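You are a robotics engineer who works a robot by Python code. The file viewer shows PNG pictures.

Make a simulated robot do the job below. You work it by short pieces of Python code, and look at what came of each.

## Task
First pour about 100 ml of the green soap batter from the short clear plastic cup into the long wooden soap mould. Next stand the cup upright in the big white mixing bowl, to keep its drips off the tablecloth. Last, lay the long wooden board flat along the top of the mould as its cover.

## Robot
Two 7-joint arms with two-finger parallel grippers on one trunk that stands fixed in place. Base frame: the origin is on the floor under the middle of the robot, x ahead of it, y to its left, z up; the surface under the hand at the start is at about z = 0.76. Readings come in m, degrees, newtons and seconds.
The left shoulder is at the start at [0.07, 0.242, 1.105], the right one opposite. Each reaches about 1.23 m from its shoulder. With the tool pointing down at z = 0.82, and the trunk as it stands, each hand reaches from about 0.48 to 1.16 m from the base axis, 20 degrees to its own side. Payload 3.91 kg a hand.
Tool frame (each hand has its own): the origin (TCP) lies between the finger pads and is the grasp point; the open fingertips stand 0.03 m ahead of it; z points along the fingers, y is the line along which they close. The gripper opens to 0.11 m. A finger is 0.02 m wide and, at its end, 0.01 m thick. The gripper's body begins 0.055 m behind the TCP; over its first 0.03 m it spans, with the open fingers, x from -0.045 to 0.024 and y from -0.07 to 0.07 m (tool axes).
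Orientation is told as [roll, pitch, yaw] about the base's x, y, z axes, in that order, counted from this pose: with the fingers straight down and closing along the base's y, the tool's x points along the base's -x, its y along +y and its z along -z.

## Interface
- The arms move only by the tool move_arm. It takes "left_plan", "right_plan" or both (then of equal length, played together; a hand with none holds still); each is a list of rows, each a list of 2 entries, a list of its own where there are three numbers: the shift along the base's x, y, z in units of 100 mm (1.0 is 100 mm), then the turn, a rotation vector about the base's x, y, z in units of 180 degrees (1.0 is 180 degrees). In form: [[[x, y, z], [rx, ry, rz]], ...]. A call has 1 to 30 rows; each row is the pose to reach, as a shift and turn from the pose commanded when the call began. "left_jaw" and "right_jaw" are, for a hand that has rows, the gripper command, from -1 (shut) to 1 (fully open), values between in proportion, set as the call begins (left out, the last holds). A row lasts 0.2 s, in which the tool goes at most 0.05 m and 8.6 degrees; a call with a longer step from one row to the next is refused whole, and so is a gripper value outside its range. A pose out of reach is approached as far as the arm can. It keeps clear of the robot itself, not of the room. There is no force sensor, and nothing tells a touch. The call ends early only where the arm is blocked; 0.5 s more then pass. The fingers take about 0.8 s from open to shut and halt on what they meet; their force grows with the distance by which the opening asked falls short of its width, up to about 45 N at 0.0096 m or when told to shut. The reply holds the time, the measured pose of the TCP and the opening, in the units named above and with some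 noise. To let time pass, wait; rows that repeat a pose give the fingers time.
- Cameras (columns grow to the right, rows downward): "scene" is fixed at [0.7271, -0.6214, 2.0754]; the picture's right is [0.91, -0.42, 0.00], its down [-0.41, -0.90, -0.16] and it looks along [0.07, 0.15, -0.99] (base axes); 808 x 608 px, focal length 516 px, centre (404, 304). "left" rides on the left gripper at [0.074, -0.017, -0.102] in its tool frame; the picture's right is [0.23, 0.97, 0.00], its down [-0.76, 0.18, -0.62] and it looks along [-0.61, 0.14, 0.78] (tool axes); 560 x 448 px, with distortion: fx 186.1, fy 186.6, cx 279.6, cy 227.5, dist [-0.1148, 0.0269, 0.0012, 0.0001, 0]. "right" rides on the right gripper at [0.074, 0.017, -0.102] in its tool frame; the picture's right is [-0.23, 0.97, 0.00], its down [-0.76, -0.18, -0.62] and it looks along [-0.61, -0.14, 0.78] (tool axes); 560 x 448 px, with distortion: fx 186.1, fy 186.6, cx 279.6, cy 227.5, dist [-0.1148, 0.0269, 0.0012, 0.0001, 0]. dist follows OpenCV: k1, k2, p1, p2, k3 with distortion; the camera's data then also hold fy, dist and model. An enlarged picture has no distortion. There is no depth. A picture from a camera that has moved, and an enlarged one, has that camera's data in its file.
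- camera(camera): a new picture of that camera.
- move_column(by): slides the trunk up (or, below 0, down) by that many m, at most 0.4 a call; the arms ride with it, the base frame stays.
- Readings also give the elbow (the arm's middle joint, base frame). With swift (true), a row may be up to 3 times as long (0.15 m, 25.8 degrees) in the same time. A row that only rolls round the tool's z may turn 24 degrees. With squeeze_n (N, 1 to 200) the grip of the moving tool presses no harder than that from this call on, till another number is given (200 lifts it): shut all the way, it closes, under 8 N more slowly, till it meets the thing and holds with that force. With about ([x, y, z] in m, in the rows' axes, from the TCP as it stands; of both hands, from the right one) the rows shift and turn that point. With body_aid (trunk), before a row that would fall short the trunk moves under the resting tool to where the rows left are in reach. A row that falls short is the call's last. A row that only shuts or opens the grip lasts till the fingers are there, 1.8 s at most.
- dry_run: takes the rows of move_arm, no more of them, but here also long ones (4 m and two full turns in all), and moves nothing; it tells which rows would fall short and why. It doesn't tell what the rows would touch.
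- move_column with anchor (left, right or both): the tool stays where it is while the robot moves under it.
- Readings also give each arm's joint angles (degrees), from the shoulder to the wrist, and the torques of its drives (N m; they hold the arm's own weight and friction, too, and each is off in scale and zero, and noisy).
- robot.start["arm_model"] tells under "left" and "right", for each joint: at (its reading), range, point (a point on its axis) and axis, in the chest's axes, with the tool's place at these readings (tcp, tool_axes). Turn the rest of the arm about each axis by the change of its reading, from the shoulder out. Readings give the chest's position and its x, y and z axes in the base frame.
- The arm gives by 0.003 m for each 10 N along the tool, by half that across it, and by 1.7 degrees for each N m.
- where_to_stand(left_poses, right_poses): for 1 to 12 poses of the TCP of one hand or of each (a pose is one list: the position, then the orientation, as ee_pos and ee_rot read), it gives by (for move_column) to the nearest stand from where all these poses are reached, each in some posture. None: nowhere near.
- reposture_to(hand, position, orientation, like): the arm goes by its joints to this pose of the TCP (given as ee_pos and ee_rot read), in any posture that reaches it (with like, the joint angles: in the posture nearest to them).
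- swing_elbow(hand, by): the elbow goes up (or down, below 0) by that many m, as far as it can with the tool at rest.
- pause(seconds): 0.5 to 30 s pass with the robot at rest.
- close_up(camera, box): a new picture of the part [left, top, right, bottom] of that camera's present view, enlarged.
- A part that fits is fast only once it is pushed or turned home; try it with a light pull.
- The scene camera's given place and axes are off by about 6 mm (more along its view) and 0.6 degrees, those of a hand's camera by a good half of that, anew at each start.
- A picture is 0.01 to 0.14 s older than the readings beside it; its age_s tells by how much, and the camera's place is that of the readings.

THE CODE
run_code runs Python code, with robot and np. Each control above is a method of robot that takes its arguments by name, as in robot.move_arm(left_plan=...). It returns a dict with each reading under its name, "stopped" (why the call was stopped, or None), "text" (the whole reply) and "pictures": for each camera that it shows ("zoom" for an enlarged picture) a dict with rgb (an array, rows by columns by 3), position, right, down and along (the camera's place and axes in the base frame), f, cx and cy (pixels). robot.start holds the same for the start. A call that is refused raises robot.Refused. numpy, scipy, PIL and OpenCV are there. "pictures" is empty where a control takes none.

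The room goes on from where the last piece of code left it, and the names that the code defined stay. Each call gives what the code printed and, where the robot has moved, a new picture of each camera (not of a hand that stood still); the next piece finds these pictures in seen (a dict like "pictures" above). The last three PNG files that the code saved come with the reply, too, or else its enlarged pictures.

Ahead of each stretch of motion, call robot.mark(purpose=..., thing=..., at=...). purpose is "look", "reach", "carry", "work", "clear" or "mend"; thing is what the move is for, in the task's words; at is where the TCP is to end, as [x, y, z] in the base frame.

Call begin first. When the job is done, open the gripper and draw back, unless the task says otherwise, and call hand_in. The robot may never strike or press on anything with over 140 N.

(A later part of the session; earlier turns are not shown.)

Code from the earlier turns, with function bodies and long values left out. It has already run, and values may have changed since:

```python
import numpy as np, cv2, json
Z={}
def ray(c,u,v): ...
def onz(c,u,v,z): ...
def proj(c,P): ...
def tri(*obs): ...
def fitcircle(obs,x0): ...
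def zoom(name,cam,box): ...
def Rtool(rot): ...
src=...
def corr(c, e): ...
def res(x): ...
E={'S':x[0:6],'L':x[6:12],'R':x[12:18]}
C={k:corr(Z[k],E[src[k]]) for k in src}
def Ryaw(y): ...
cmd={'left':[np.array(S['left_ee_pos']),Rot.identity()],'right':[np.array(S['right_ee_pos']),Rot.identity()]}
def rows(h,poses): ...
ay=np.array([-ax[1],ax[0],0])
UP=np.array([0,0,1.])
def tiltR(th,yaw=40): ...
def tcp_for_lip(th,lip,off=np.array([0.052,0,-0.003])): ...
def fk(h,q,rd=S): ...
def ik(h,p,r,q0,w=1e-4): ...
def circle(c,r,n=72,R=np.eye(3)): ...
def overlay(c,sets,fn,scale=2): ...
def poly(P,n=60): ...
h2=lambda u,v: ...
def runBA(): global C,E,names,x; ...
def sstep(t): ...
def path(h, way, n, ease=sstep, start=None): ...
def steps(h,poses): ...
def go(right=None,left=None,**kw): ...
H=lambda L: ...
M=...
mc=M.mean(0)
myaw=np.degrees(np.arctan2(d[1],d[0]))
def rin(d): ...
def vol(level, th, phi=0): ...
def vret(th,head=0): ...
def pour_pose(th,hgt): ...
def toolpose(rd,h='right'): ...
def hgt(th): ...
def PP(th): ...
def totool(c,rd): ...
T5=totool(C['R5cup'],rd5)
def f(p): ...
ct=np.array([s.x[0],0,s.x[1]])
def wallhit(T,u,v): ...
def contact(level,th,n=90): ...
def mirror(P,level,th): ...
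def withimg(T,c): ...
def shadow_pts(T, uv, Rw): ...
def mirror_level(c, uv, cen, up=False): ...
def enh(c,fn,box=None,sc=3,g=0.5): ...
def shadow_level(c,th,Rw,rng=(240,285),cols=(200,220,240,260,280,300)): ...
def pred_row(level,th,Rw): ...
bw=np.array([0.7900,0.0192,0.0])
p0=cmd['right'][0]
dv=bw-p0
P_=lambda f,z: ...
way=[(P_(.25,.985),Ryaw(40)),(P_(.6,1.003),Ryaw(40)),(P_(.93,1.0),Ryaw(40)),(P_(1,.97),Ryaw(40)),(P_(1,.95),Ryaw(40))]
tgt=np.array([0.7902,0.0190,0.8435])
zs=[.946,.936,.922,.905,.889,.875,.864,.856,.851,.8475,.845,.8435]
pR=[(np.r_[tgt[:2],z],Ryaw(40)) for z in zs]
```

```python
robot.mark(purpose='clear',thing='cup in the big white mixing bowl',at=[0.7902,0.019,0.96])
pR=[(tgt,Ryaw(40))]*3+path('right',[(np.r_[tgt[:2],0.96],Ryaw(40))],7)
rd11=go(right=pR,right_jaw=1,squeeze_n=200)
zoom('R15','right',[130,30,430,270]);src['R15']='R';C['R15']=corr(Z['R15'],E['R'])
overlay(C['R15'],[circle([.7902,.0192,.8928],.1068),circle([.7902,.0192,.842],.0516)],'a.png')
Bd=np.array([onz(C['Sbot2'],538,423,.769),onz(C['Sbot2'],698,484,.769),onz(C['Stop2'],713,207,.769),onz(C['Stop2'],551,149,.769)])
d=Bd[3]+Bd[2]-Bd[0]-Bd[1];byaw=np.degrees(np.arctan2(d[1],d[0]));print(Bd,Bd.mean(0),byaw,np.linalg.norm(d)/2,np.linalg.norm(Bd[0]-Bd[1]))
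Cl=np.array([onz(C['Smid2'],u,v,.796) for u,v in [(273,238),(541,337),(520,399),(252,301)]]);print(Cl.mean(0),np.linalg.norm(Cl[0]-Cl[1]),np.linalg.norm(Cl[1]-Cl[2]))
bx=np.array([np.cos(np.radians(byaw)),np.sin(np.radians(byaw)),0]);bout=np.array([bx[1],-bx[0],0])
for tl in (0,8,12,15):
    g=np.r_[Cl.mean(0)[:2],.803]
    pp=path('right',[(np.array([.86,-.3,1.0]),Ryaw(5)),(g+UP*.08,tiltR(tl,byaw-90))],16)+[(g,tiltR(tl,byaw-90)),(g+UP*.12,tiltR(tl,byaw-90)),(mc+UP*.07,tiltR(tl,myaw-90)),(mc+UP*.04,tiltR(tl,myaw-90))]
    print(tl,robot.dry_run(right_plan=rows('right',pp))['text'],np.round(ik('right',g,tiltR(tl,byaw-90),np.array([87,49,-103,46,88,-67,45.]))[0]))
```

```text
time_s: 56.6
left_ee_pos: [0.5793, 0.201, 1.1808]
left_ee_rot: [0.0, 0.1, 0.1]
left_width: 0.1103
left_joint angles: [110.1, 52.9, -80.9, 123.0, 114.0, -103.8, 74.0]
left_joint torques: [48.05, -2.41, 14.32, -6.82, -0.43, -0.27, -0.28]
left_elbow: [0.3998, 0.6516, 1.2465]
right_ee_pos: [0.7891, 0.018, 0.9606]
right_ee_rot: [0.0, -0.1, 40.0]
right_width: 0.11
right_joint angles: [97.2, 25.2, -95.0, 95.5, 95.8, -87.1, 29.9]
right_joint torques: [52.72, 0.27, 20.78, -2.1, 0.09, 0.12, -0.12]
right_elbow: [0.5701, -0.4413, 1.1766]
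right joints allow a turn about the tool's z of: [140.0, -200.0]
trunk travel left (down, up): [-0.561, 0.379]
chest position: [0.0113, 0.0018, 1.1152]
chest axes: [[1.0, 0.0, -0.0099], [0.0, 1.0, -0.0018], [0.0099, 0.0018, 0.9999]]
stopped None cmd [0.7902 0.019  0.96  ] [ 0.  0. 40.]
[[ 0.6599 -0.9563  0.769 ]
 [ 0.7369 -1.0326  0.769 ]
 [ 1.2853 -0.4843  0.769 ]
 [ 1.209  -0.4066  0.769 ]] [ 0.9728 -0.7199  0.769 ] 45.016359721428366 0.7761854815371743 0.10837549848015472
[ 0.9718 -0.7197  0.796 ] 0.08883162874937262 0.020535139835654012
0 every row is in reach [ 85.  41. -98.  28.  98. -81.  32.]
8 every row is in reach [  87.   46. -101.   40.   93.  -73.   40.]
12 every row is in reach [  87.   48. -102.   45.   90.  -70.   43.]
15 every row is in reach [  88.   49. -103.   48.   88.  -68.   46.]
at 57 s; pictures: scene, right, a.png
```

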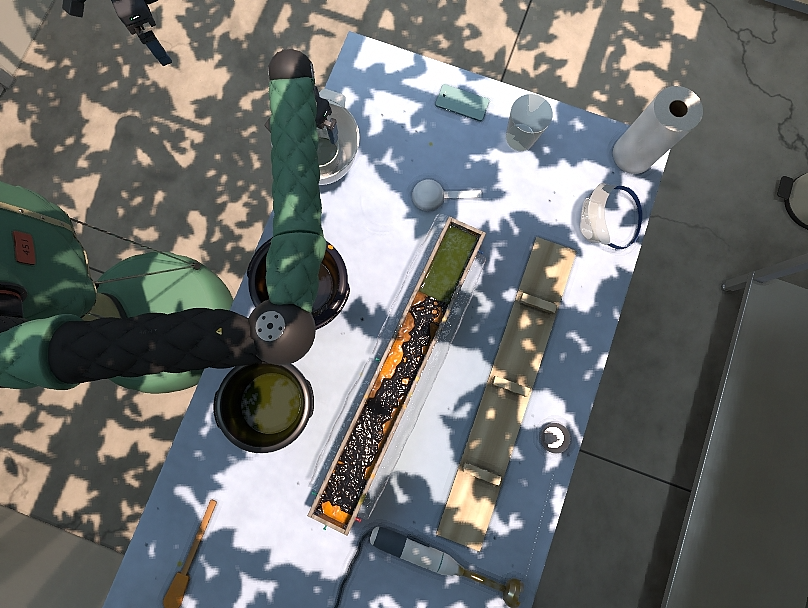

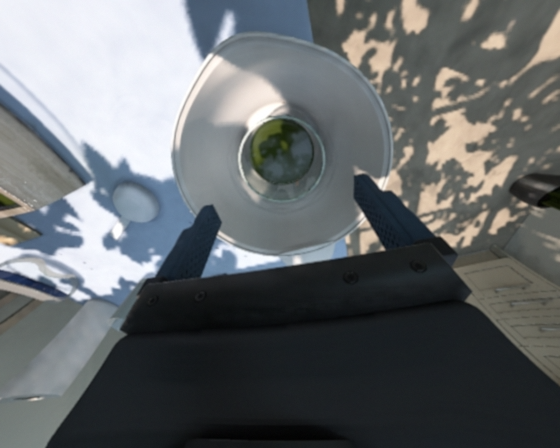

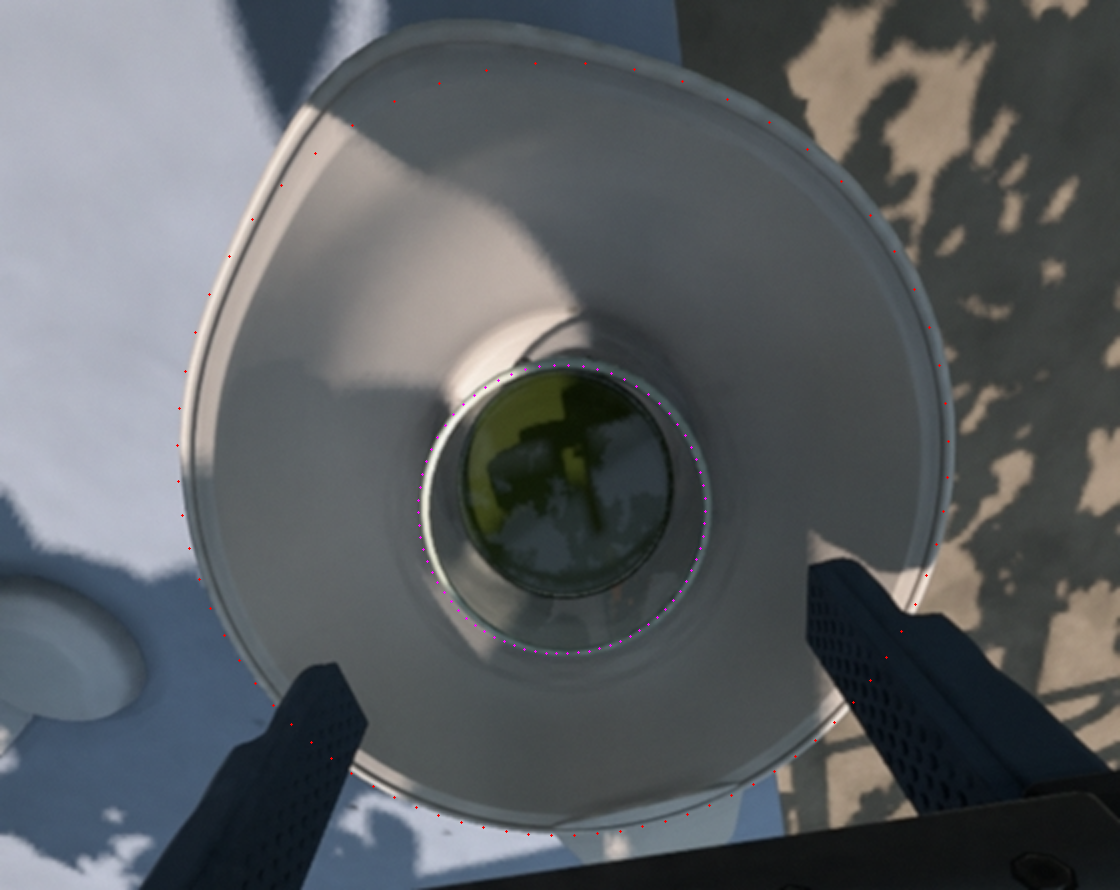

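```python
TL=8;RB=tiltR(TL,byaw-90)
gb=np.r_[Cl.mean(0)[:2],.8025]-0.0025*bout;print(gb)
p0=cmd['right'][0];dv=gb-p0;dv[2]=0
P_=lambda f,z:np.r_[(p0+dv*f)[:2],z]
Rf=lambda f:tiltR(TL*f,40+(byaw-90-40)*f)
way=[(P_(.2,.98),Rf(.2)),(P_(.55,.975),Rf(.58)),(P_(.85,.925),Rf(.9)),(gb+UP*.06,RB)]
def trap(t,a=.25):
    t=np.asarray(t);v=1/(1-a)
    return np.where(t<a,v*t*t/(2*a),np.where(t>1-a,1-v*(1-t)**2/(2*a),v*(t-a/2)))
pR=path('right',way,24,ease=trap);print(steps('right',pR))
print(robot.dry_run(right_plan=rows('right',pR))['text'])
robot.mark(purpose='reach',thing='long wooden board',at=[float(a) for a in gb])
rd12=go(right=pR,right_jaw=0.1)
zoom('R16','right',[190,120,370,264]);src['R16']='R';C['R16']=corr(Z['R16'],E['R'])
overlay(C['R16'],[poly(Cl,20),poly(Bd,150),poly(Cl-UP*.027,20)],'a.png')
overlay(corr(seen['right'],E['R']),[poly(Cl,10),poly(Bd,60),poly(M,60)],'b.png')
```

```text
[ 0.97   -0.718   0.8025]
(np.float64(0.04407396675426131), np.float64(5.582507345559238))
every row is in reach
time_s: 62.4
left_ee_pos: [0.5802, 0.1982, 1.1816]
left_ee_rot: [0.1, 0.1, 0.1]
left_width: 0.1103
left_joint angles: [109.8, 53.3, -81.2, 123.4, 113.5, -103.4, 73.9]
left_joint torques: [45.57, -1.75, 15.46, -7.3, -0.42, -0.32, -0.55]
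left_elbow: [0.3979, 0.654, 1.2475]
right_ee_pos: [0.9691, -0.7186, 0.862]
right_ee_rot: [-0.1, -7.8, -44.6]
right_width: 0.0605
right_joint angles: [89.4, 49.7, -97.8, 46.6, 89.8, -77.3, 42.2]
right_joint torques: [50.84, 0.52, 14.91, -0.84, -0.16, 0.21, -0.14]
right_elbow: [0.4474, -0.6317, 1.1123]
right joints allow a turn about the tool's z of: [130.0, -210.0]
trunk travel left (down, up): [-0.561, 0.379]
chest position: [0.0102, -0.0006, 1.1212]
chest axes: [[1.0, 0.0, -0.0097], [0.0, 1.0, 0.0015], [0.0097, -0.0015, 1.0]]
stopped None cmd [ 0.97   -0.718   0.8625] [  0.      -8.     -44.9836]
at 62 s; pictures: scene, right, a.png, b.png
```

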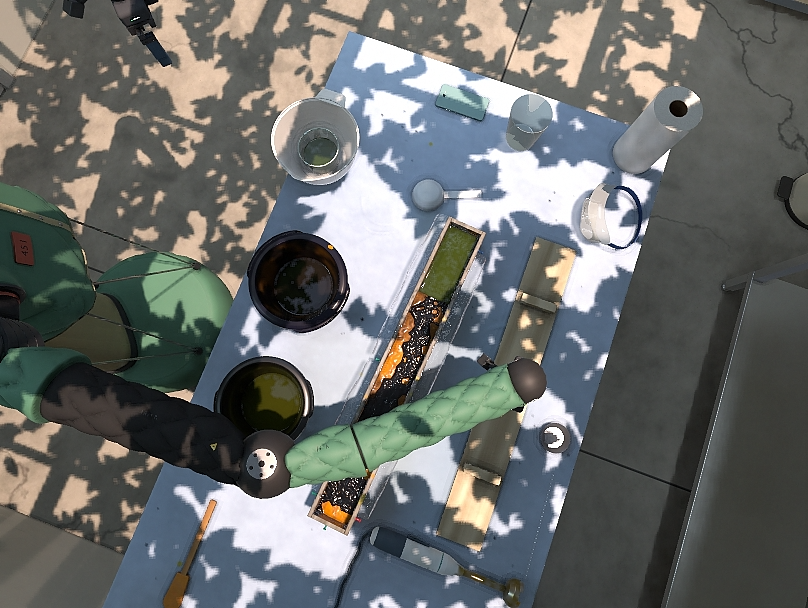

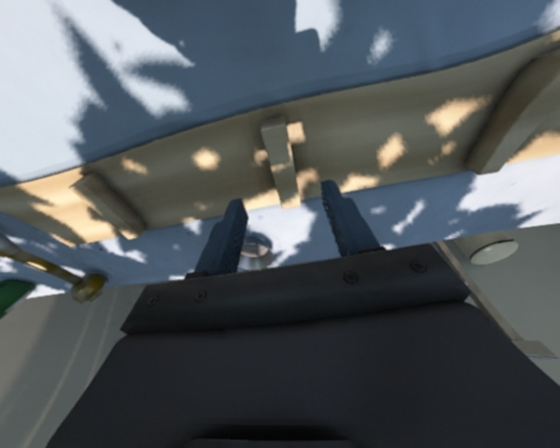

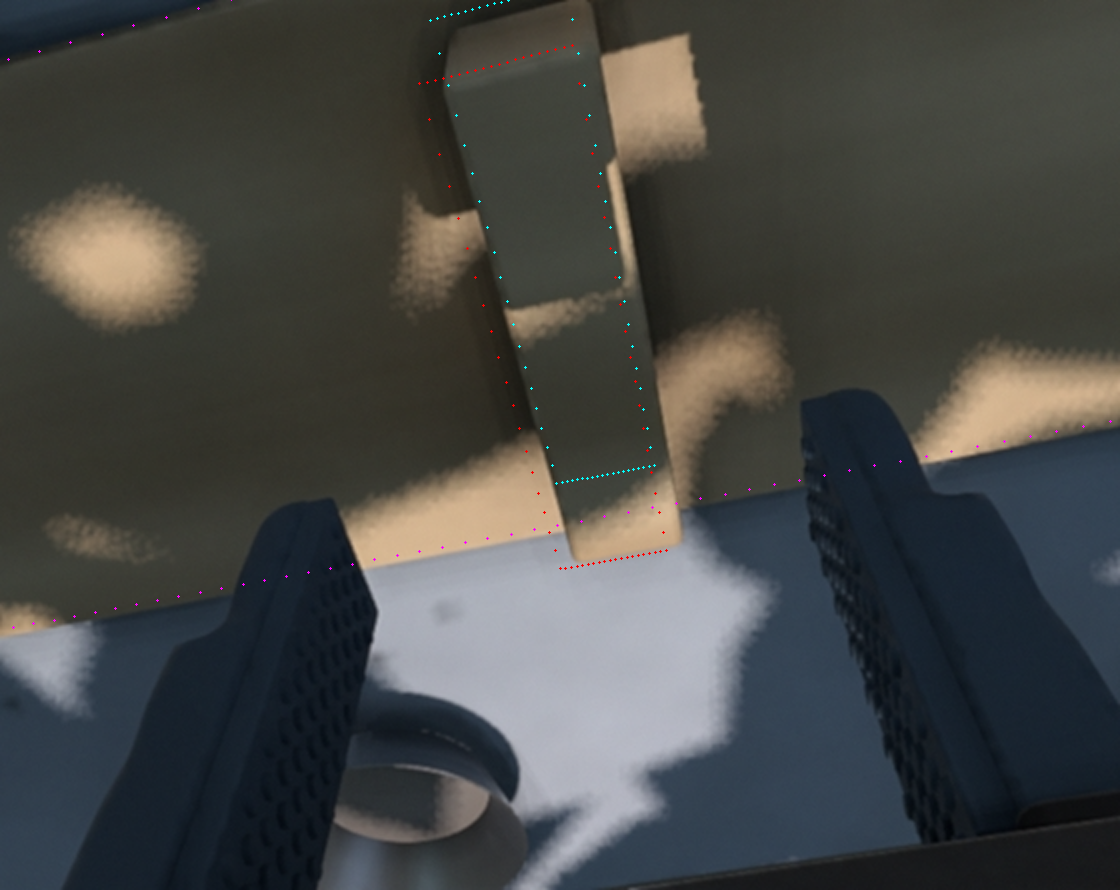

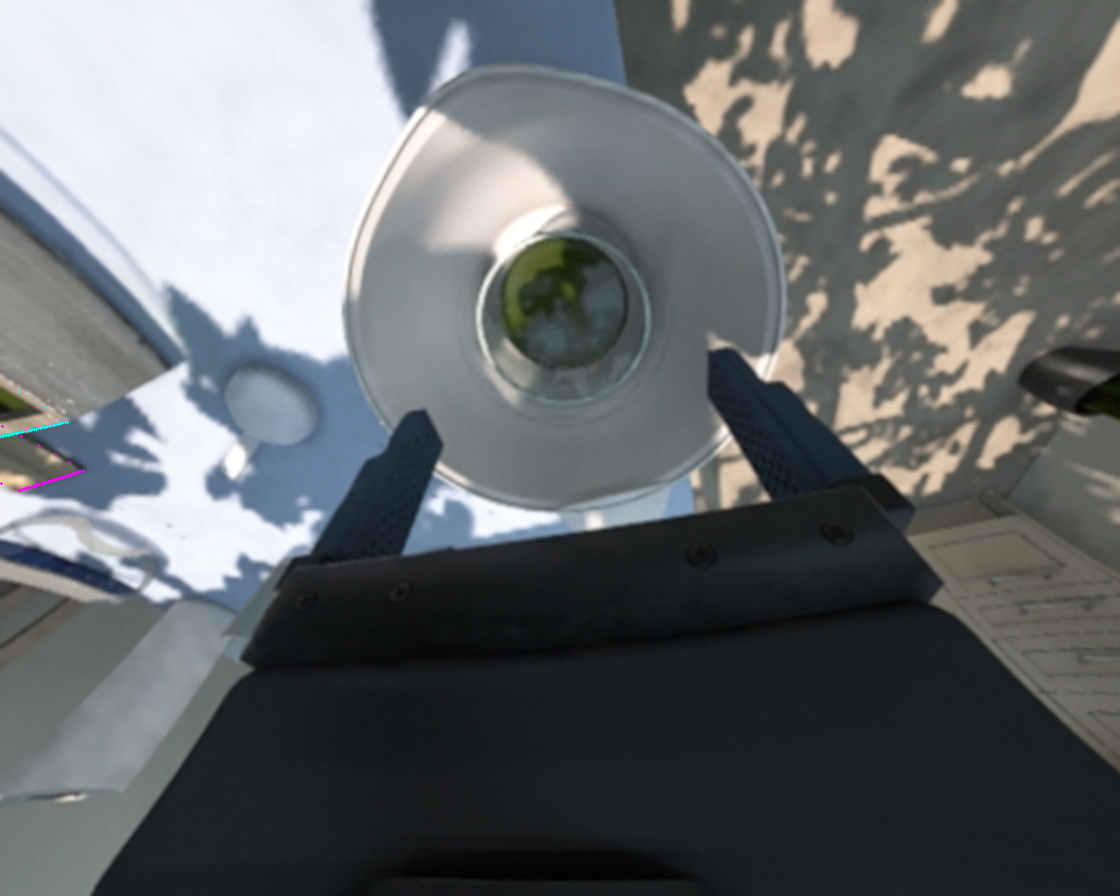

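```python
Cq=[(600,50),(682,543),(576,563),(444,88)]
for z in (.794,.796,.798):
    Q=np.array([onz(C['R16'],*h2(*p),z) for p in Cq]);print(z,Q.mean(0),np.linalg.norm(Q[0]-Q[1]),np.linalg.norm(Q[3]-Q[2]),np.linalg.norm(Q[1]-Q[2]),np.linalg.norm(Q[0]-Q[3]),np.degrees(np.arctan2(*(Q[1]+Q[2]-Q[0]-Q[3])[1::-1])))
for p,q in zip(Cq,[(273,238),(541,337),(520,399),(252,301)]):print(tri((C['R16'],*h2(*p)),(C['Smid2'],*q)))
print('sun spot',tri((C['R16'],*h2(108,257)),(C['Smid2'],238,524)))
for z in (.767,.769,.771):
    a=[(onz(C['R16'],*h2(*p),z)-Bd.mean(0))@bout for p in [(20,60),(200,10),(100,619),(450,553),(750,495),(1050,439)]];print(z,np.round(a,4))
overlay(corr(seen['right'],E['R']),[poly(Cl,10),poly(Bd,60),poly(M,60)],'b.png')
```

```text
0.794 [ 0.975  -0.7185  0.794 ] 0.0874373548660683 0.0876931106060688 0.02072498371792601 0.02158567862396743 -45.09915060875164
0.796 [ 0.9743 -0.7176  0.796 ] 0.08633732181725277 0.08658985994200338 0.02046424656432838 0.021314113228332494 -45.099150608751636
0.798 [ 0.9735 -0.7167  0.798 ] 0.08523728876843749 0.08548660927793815 0.020203509410730833 0.021042547832697715 -45.09915060875163
(array([ 0.9504, -0.6807,  0.7919]), [0.001834715964674276, 0.001834715964674373])
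(array([ 1.0123, -0.7434,  0.7932]), [0.0014919724756129501, 0.0014919724756128731])
(array([ 0.9976, -0.758 ,  0.7932]), [0.0014417185587015876, 0.0014417185587016722])
(array([ 0.9356, -0.6964,  0.7889]), [0.0014050780783215683, 0.001405078078321504])
sun spot (array([ 0.9025, -0.7586,  0.7683]), [0.0003833578488159738, 0.0003833578488158283])
0.767 [-0.0534 -0.0536  0.0583  0.0581  0.0576  0.0576]
0.769 [-0.0538 -0.054   0.0566  0.0565  0.056   0.056 ]
0.771 [-0.0542 -0.0544  0.055   0.0549  0.0544  0.0544]
at 62 s; pictures: b.png
```

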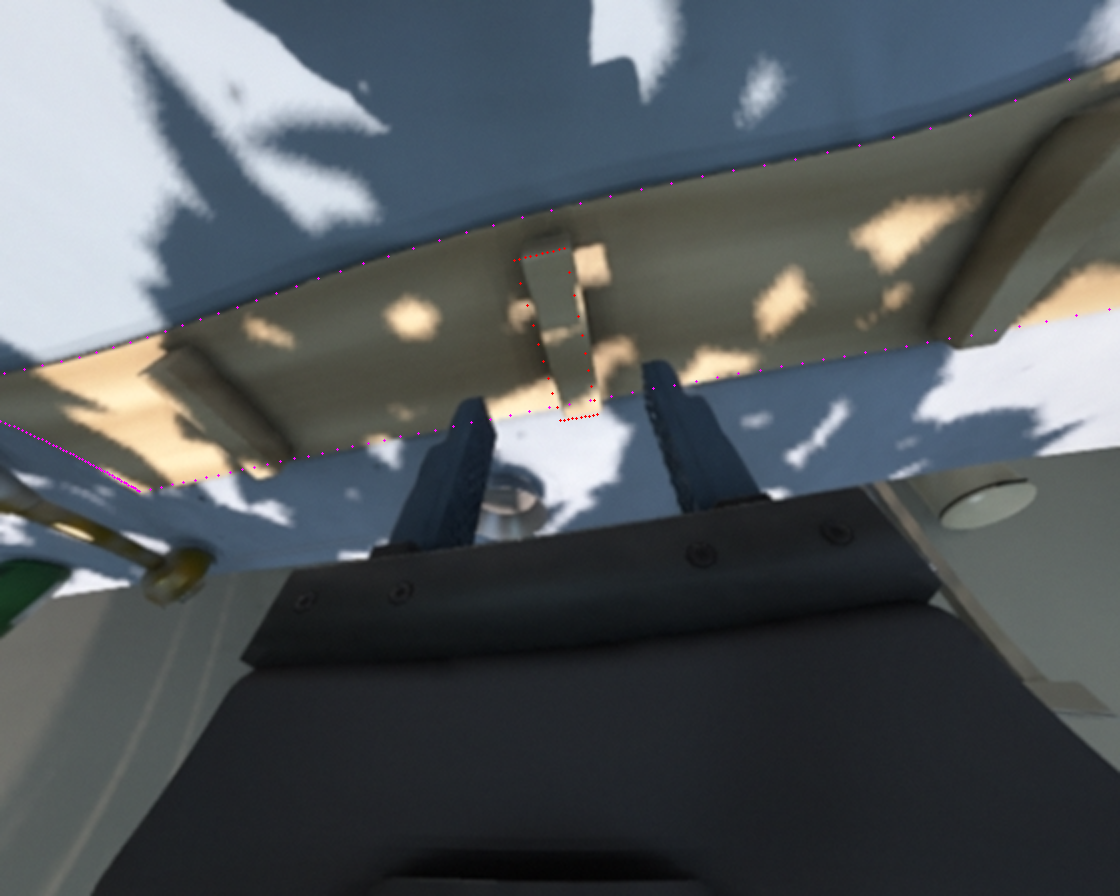

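```python
gb=np.array([0.9732,-0.7168,0.803])
robot.mark(purpose='reach',thing='long wooden board',at=[float(a) for a in gb])
pR=path('right',[(gb,RB)],6)
r_=robot.move_arm(right_plan=rows('right',pR));cmd['right']=list(pR[-1]);print(r_['stopped'],r_['right_ee_pos'],r_['right_ee_rot'],r_['right_joint torques'])
rd13=go(right=[(gb,RB)],right_jaw=-1)
zoom('R17','right',[170,110,390,286]);src['R17']='R';C['R17']=corr(Z['R17'],E['R'])
overlay(C['R17'],[poly(Bd,150)],'a.png')
```

```text
None [0.9743, -0.7181, 0.8021] [-0.1, -7.8, -44.6] [49.54, 2.62, 14.93, -1.42, -0.1, 0.17, -0.25]
time_s: 65.0
left_ee_pos: [0.5803, 0.1981, 1.1816]
left_ee_rot: [0.2, 0.1, 0.1]
left_width: 0.1103
left_joint angles: [109.8, 53.3, -81.2, 123.4, 113.5, -103.4, 73.9]
left_joint torques: [46.9, 0.05, 14.86, -6.97, -0.36, -0.43, -0.31]
left_elbow: [0.3979, 0.654, 1.2475]
right_ee_pos: [0.9739, -0.7181, 0.8026]
right_ee_rot: [-0.2, -7.9, -45.0]
right_width: 0.0215
right_joint angles: [84.7, 48.0, -96.2, 43.6, 89.5, -74.1, 41.6]
right_joint torques: [52.5, 4.01, 14.75, -0.65, 0.07, 0.41, 0.33]
right_elbow: [0.4575, -0.6219, 1.082]
right joints allow a turn about the tool's z of: [130.0, -210.0]
trunk travel left (down, up): [-0.567, 0.373]
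chest position: [0.0103, -0.0007, 1.1212]
chest axes: [[1.0, -0.0001, -0.0098], [0.0001, 1.0, 0.0016], [0.0098, -0.0016, 1.0]]
stopped None cmd [ 0.9732 -0.7168  0.803 ] [  0.      -8.     -44.9836]
at 65 s; pictures: scene, right, a.png
```

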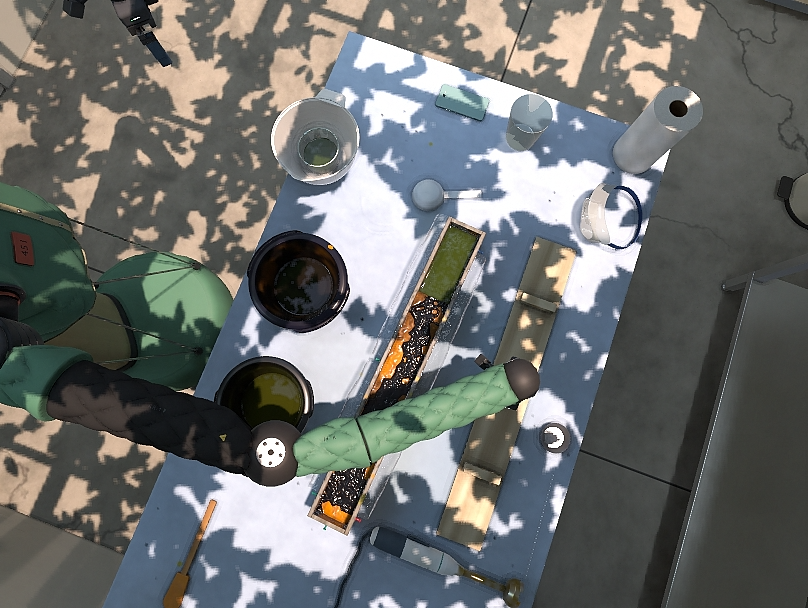

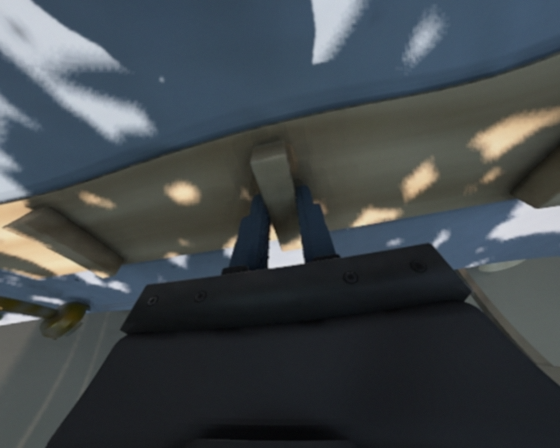

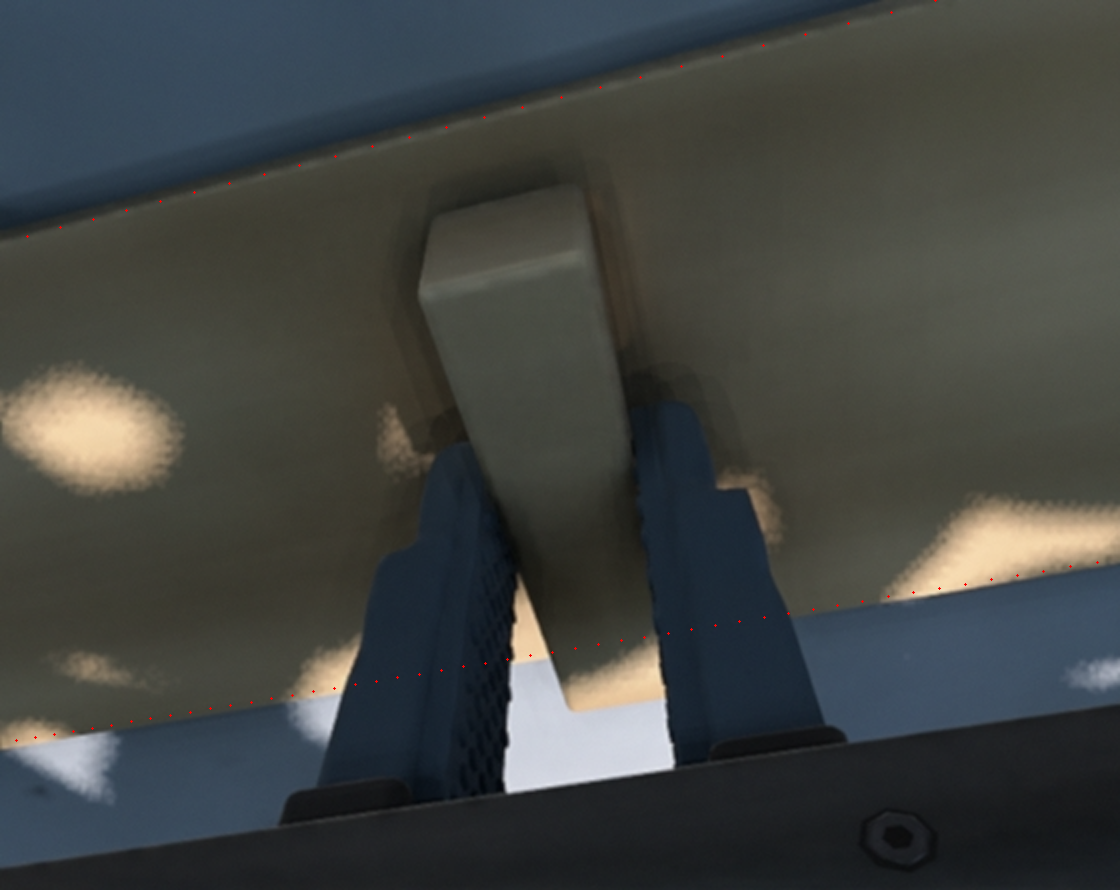

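```python
RM=tiltR(TL,myaw-90)
pm=np.r_[mc[:2]+[0.0012,0.0005],0.8545+0.0412]+0.002*ay;print(pm)
p0=cmd['right'][0];dv=pm-p0;dv[2]=0
P_=lambda f,z:np.r_[(p0+dv*f)[:2],z]
Rf=lambda f:tiltR(TL,byaw-90+(myaw-byaw)*f)
way=[(P_(0,.86),Rf(0)),(P_(.12,.92),Rf(.1)),(P_(.45,.936),Rf(.5)),(P_(.85,.932),Rf(.9)),(pm+UP*.022,RM)]
pR=path('right',way,20);print(steps('right',pR))
print(robot.dry_run(right_plan=rows('right',pR))['text'])
robot.mark(purpose='carry',thing='long wooden board onto the soap mould',at=[float(a) for a in pm])
rd14=go(right=pR)
zoom('St3','scene',[420,190,540,280]);zoom('Sb3','scene',[280,465,400,555]);zoom('R18','right',[170,110,390,286])
for k in ('St3','Sb3'):src[k]='S';C[k]=corr(Z[k],E['S'])
def rect(c,yaw,L,W):
    a=np.array([np.cos(np.radians(yaw)),np.sin(np.radians(yaw)),0]);b=np.array([-a[1],a[0],0])
    return np.array([c+i*a*L/2+j*b*W/2 for i,j in ((-1,1),(-1,-1),(1,-1),(1,1))])
Bt=rect(np.r_[mc[:2],0.8545+0.0075+.022],myaw,.7762,.1084)
overlay(C['St3'],[poly(M,100),poly(Bt,100)],'a.png',1);overlay(C['Sb3'],[poly(M,100),poly(Bt,100)],'b.png',1);overlay(Z['R18'],[],'c.png')
```

```text
[ 0.7465 -0.5671  0.8957]
(np.float64(0.02976562158829681), np.float64(0.6807109507710107))
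every row is in reach
time_s: 69.2
left_ee_pos: [0.5802, 0.1981, 1.1816]
left_ee_rot: [0.1, 0.1, 0.1]
left_width: 0.1103
left_joint angles: [109.1, 53.4, -81.3, 123.6, 112.9, -103.1, 73.8]
left_joint torques: [46.37, -1.52, 15.2, -6.06, -0.41, -0.5, -0.46]
left_elbow: [0.3999, 0.6557, 1.2497]
right_ee_pos: [0.746, -0.566, 0.9191]
right_ee_rot: [0.1, -8.0, -49.9]
right_width: 0.0215
right_joint angles: [94.0, 73.0, -96.3, 101.4, 82.5, -85.2, 78.8]
right_joint torques: [37.43, -1.0, 21.25, 0.87, -0.07, -0.06, -0.09]
right_elbow: [0.262, -0.7503, 1.1379]
right joints allow a turn about the tool's z of: [90.0, -250.0]
trunk travel left (down, up): [-0.567, 0.373]
chest position: [0.0099, -0.0018, 1.128]
chest axes: [[1.0, 0.0, -0.0083], [0.0, 1.0, 0.0019], [0.0083, -0.0019, 1.0]]
stopped None cmd [ 0.7465 -0.5671  0.9177] [  0.      -8.     -49.9495]
at 69 s; pictures: scene, right, a.png, b.png, c.png
```

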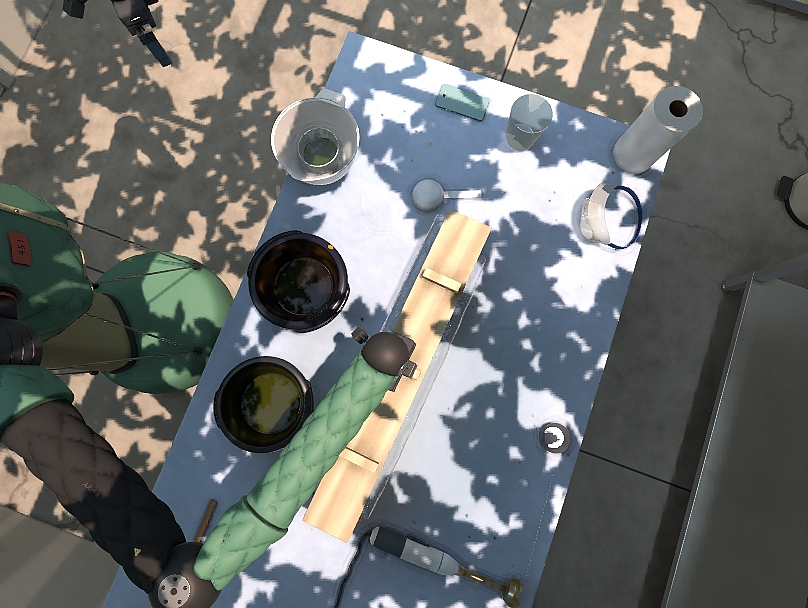

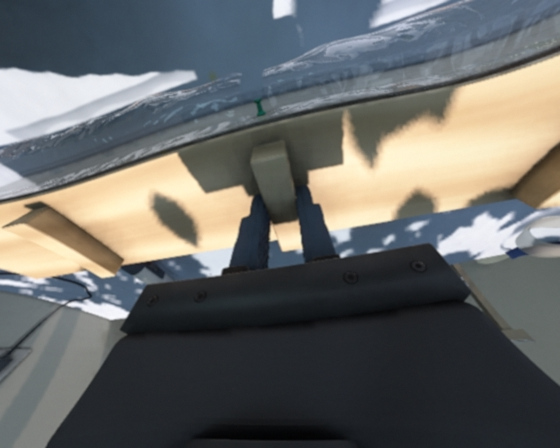

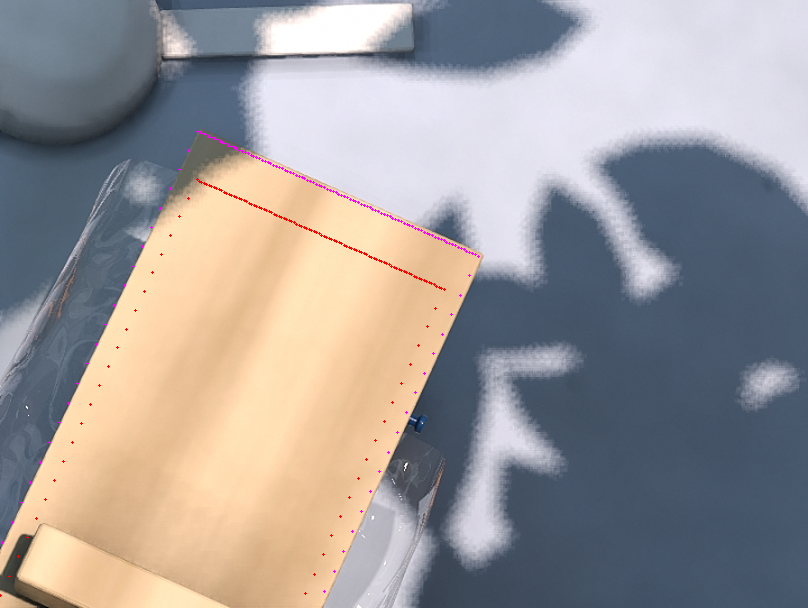

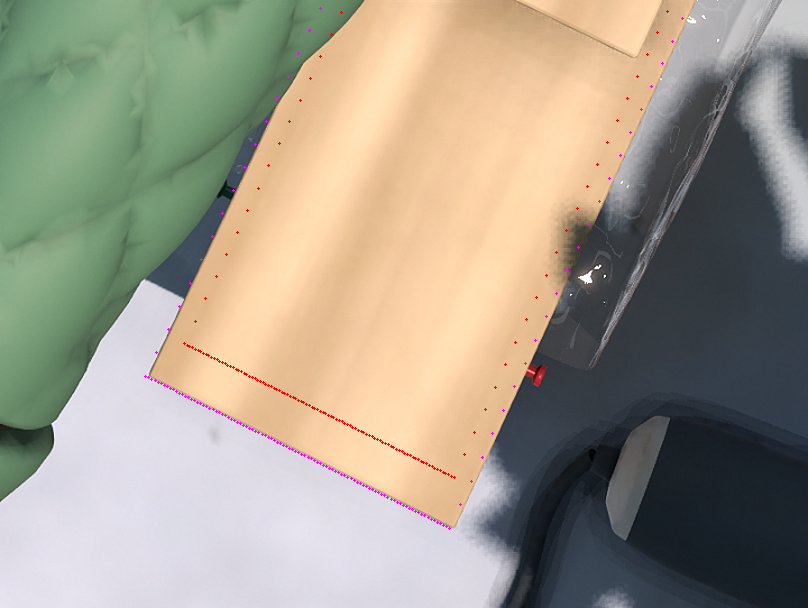

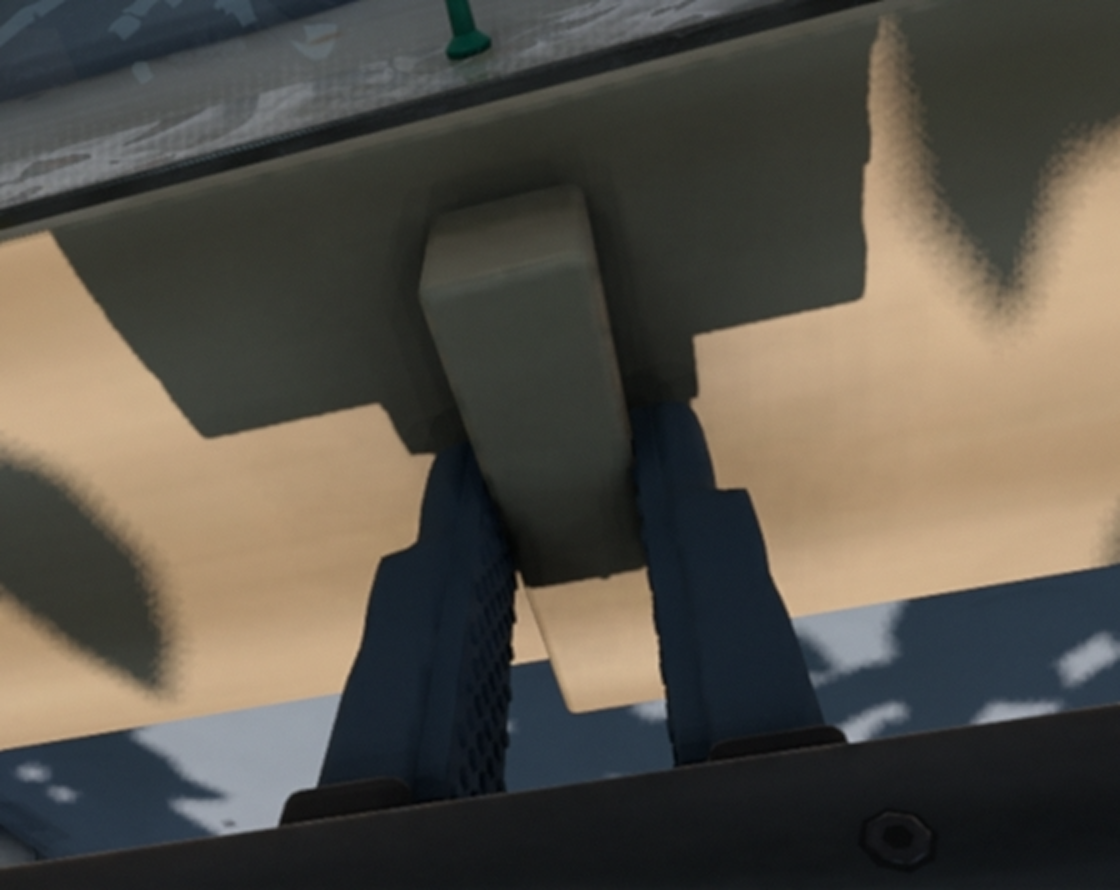

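```python
pm2=pm+0.001*ay;pm2[2]=0.893
pR=path('right',[(pm2,RM)],7)
robot.mark(purpose='carry',thing='long wooden board onto the soap mould',at=[float(a) for a in pm2])
rd15=go(right=pR)
zoom('St4','scene',[420,190,540,280]);zoom('Sb4','scene',[280,465,400,555]);zoom('R19','right',[170,70,390,246])
for k in ('St4','Sb4'):src[k]='S';C[k]=corr(Z[k],E['S'])
Bt=rect(np.r_[mc[:2],0.8545+0.0075],myaw,.7762,.1084)
overlay(C['St4'],[poly(M,100),poly(Bt,100)],'a.png',1);overlay(C['Sb4'],[poly(M,100),poly(Bt,100)],'b.png',1);overlay(Z['R19'],[],'c.png',1)
```

```text
time_s: 70.9
left_ee_pos: [0.5802, 0.1982, 1.1816]
left_ee_rot: [0.1, 0.1, 0.1]
left_width: 0.1103
left_joint angles: [109.1, 53.4, -81.3, 123.6, 112.9, -103.1, 73.8]
left_joint torques: [46.07, -1.33, 15.35, -7.4, -0.29, -0.29, -0.4]
left_elbow: [0.3999, 0.6557, 1.2497]
right_ee_pos: [0.7445, -0.5668, 0.8939]
right_ee_rot: [-0.1, -7.9, -50.0]
right_width: 0.0215
right_joint angles: [92.1, 72.9, -96.7, 101.4, 81.5, -83.4, 79.2]
right_joint torques: [36.55, -1.08, 21.7, 0.19, -0.23, 0.52, 0.26]
right_elbow: [0.2651, -0.7474, 1.1315]
right joints allow a turn about the tool's z of: [90.0, -250.0]
trunk travel left (down, up): [-0.573, 0.367]
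chest position: [0.0099, -0.0018, 1.128]
chest axes: [[1.0, 0.0, -0.0084], [0.0, 1.0, 0.0018], [0.0084, -0.0018, 1.0]]
stopped None cmd [ 0.7459 -0.5664  0.893 ] [  0.      -8.     -49.9495]
at 71 s; pictures: scene, right, a.png, b.png, c.png
```

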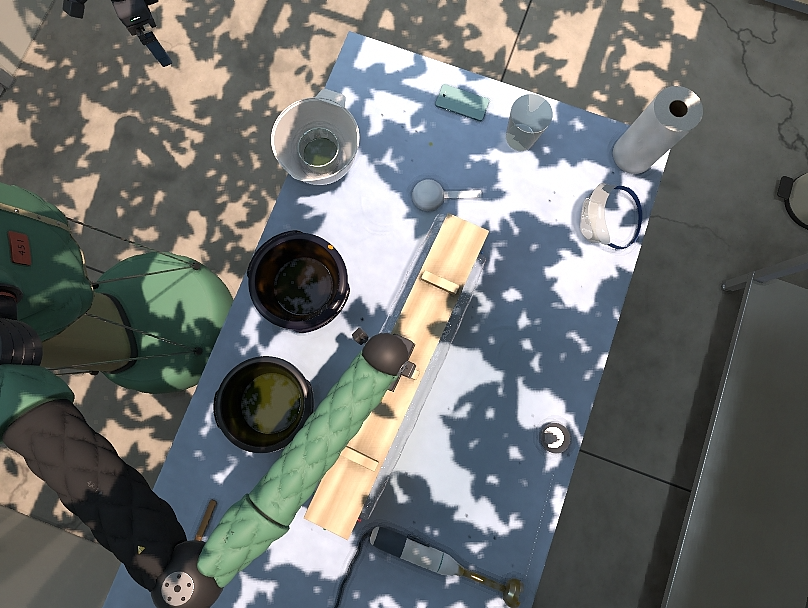

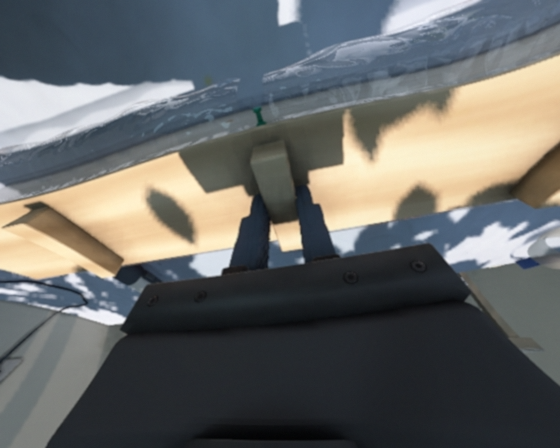

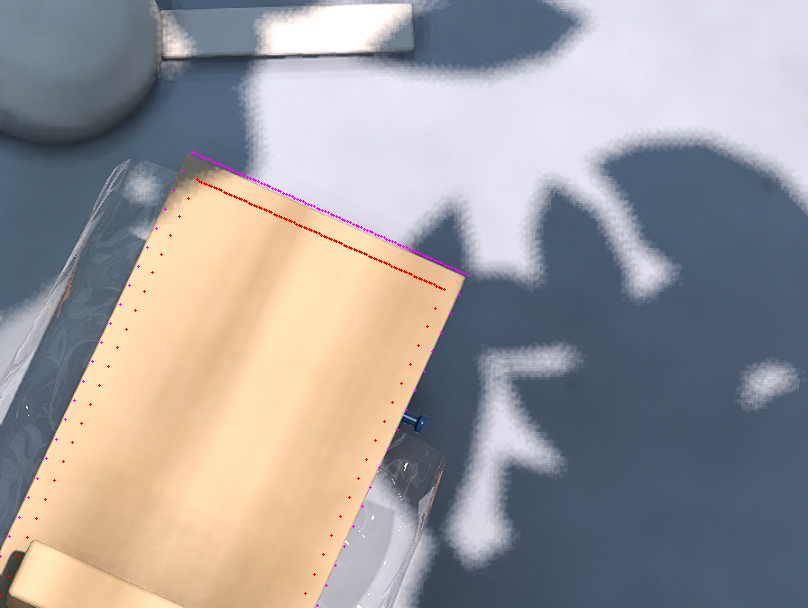

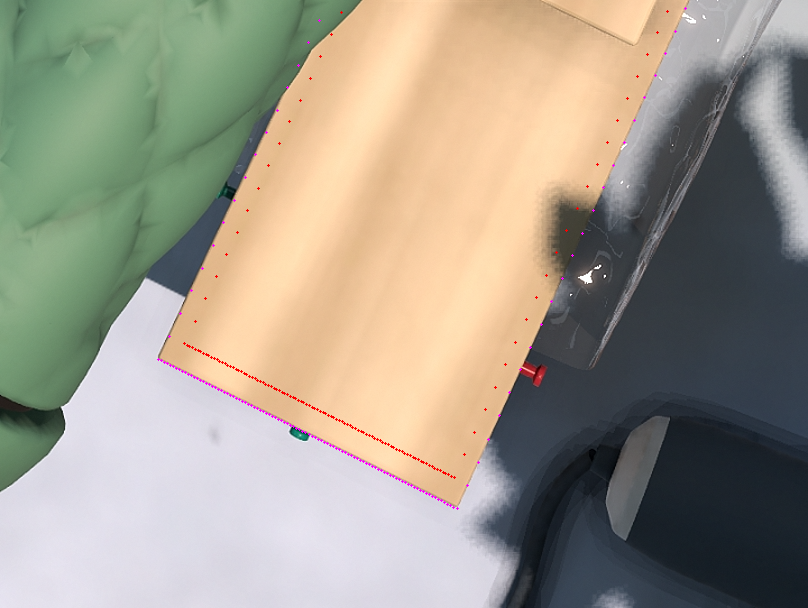

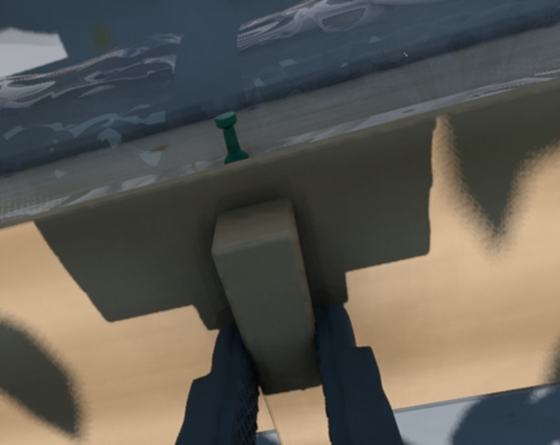

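```python
pm3=pm2-UP*0.003
rd16=go(right=[(pm2-UP*0.0015,RM),(pm3,RM)])
```

```text
time_s: 71.5
left_ee_pos: [0.5798, 0.1984, 1.1818]
left_ee_rot: [0.1, 0.1, 0.1]
left_width: 0.1103
left_joint angles: [109.1, 53.4, -81.3, 123.6, 112.9, -103.1, 73.8]
left_joint torques: [46.49, -1.81, 14.75, -7.06, -0.55, -0.23, -0.56]
left_elbow: [0.3999, 0.6557, 1.2497]
right_ee_pos: [0.7453, -0.566, 0.893]
right_ee_rot: [0.0, -7.9, -50.0]
right_width: 0.0215
right_joint angles: [91.9, 72.9, -96.6, 101.3, 81.6, -83.3, 79.1]
right_joint torques: [33.45, -3.26, 19.94, 1.26, -0.12, 0.55, 0.07]
right_elbow: [0.2651, -0.7474, 1.1315]
right joints allow a turn about the tool's z of: [90.0, -250.0]
trunk travel left (down, up): [-0.573, 0.367]
chest position: [0.0094, -0.0015, 1.1282]
chest axes: [[1.0, 0.0, -0.0079], [0.0, 1.0, 0.0016], [0.0079, -0.0016, 1.0]]
stopped None cmd [ 0.7459 -0.5664  0.89  ] [  0.      -8.     -49.9495]
at 72 s; pictures: scene
```

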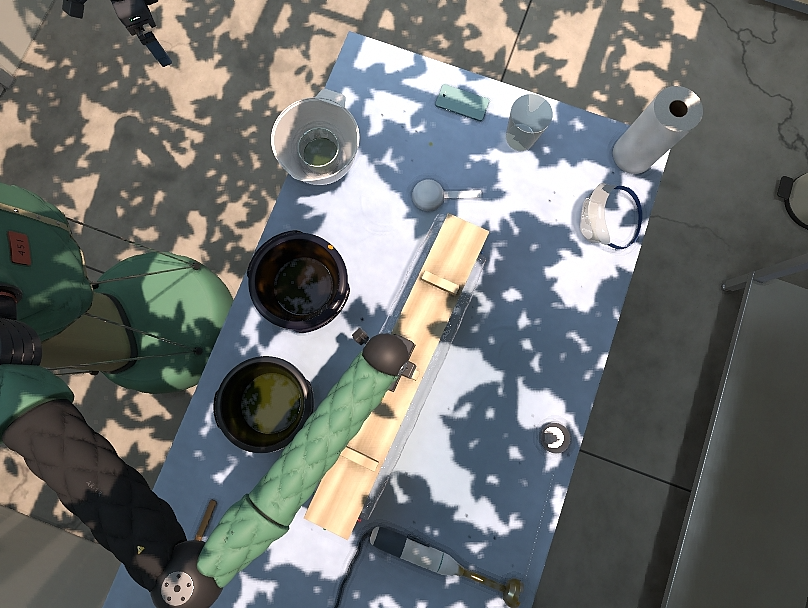

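```python
pe=pm2+UP*0.17+0.07*ay
robot.mark(purpose='clear',thing='long wooden board on the soap mould',at=[float(a) for a in pe])
ph=pm2+UP*0.0005
pR=[(ph,RM)]*3+path('right',[(ph+UP*0.06,RM),(pe,RM)],10,start=(ph,RM));print(steps('right',pR))
rd17=go(right=pR,right_jaw=1)
zoom('St5','scene',[420,190,540,280]);zoom('Sb5','scene',[280,465,400,555]);zoom('Sw5','scene',[260,75,520,270])
for k in ('St5','Sb5'):src[k]='S';C[k]=corr(Z[k],E['S'])
overlay(C['St5'],[poly(M,100),poly(Bt,100)],'a.png',1);overlay(C['Sb5'],[poly(M,100),poly(Bt,100)],'b.png',1);overlay(Z['Sw5'],[],'c.png',1)
```

```text
(np.float64(0.027690967337896038), np.float64(0.0))
time_s: 75.1
left_ee_pos: [0.58, 0.1982, 1.1817]
left_ee_rot: [0.1, 0.1, 0.1]
left_width: 0.1103
left_joint angles: [108.9, 53.4, -81.4, 123.6, 112.7, -103.0, 73.8]
left_joint torques: [47.52, 0.09, 14.85, -5.76, -0.27, -0.46, -0.66]
left_elbow: [0.4015, 0.6512, 1.2462]
right_ee_pos: [0.6995, -0.514, 1.0632]
right_ee_rot: [0.2, -8.2, -50.0]
right_width: 0.1097
right_joint angles: [102.1, 73.6, -90.3, 109.2, 88.5, -98.4, 84.7]
right_joint torques: [32.31, -8.79, 20.03, 0.86, -0.25, -0.18, -0.15]
right_elbow: [0.251, -0.7526, 1.1701]
right joints allow a turn about the tool's z of: [80.0, -250.0]
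trunk travel left (down, up): [-0.573, 0.367]
chest position: [0.0094, -0.0013, 1.1285]
chest axes: [[1.0, 0.0, -0.0078], [0.0, 1.0, 0.0015], [0.0078, -0.0015, 1.0]]
stopped None cmd [ 0.7009 -0.5128  1.063 ] [  0.      -8.     -49.9495]
at 75 s; pictures: scene, right, a.png, b.png, c.png
```

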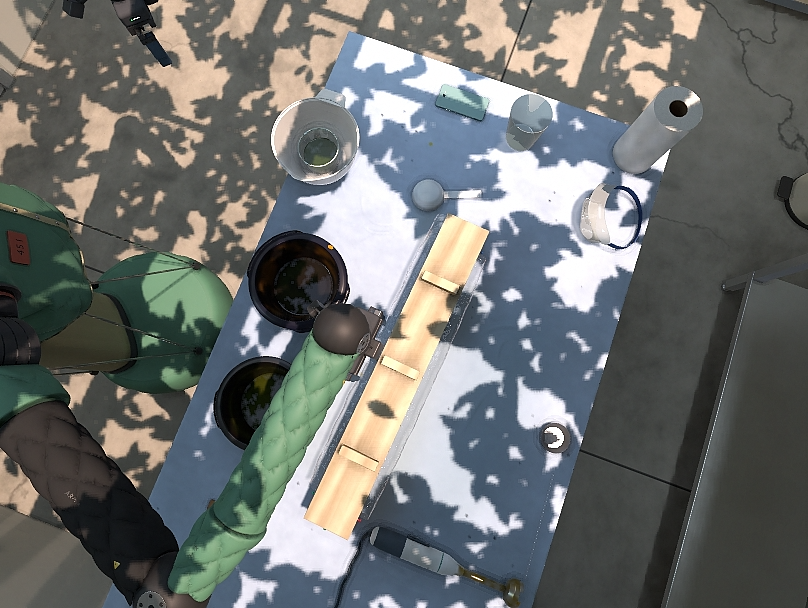

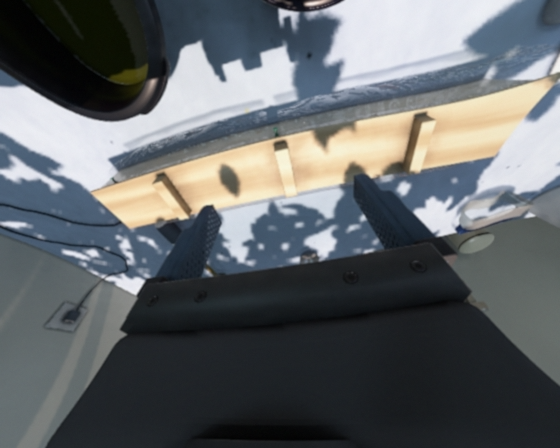

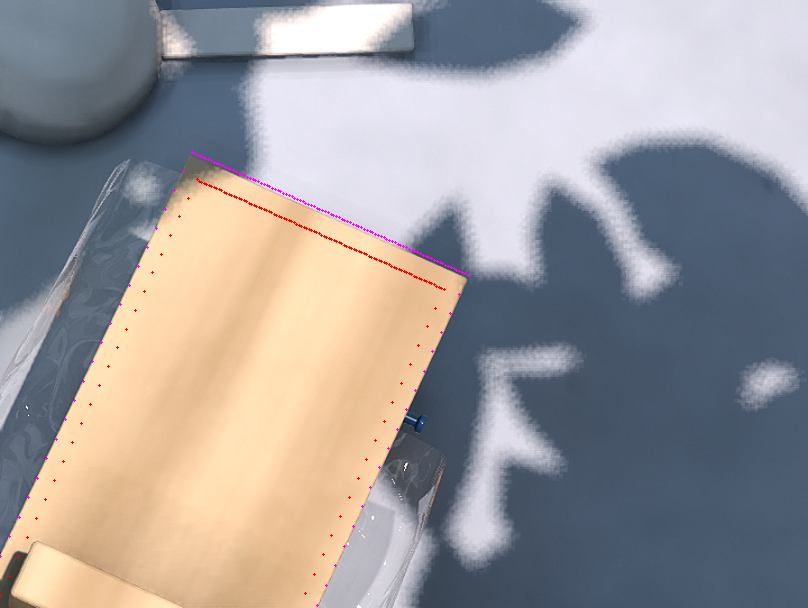

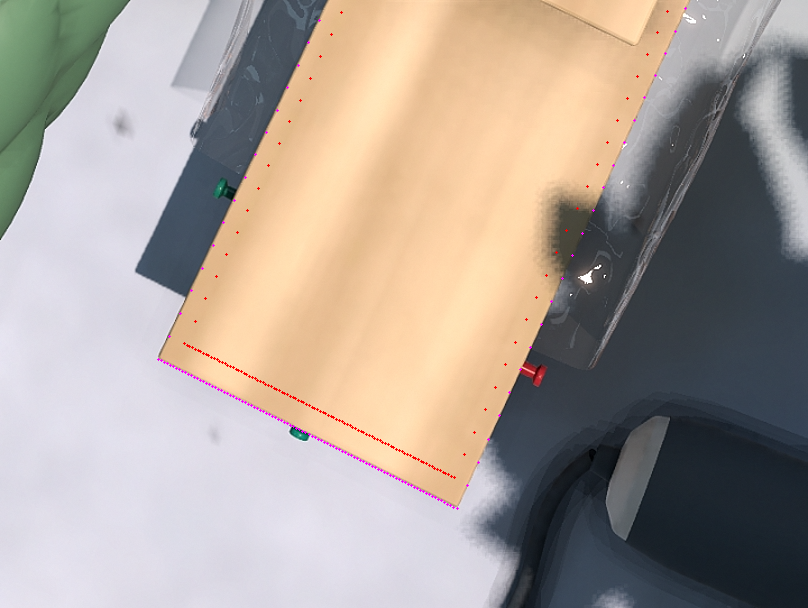

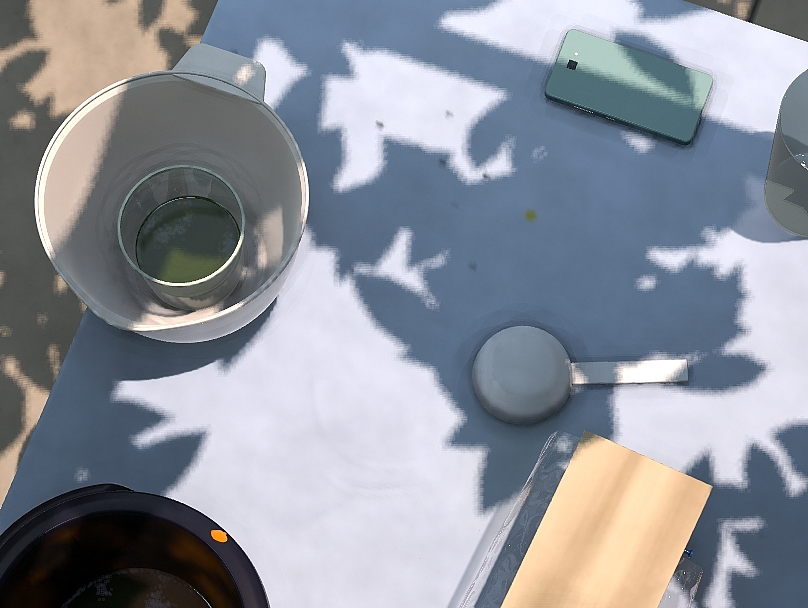

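Request:
hand_in()

```text
Handed in.
```

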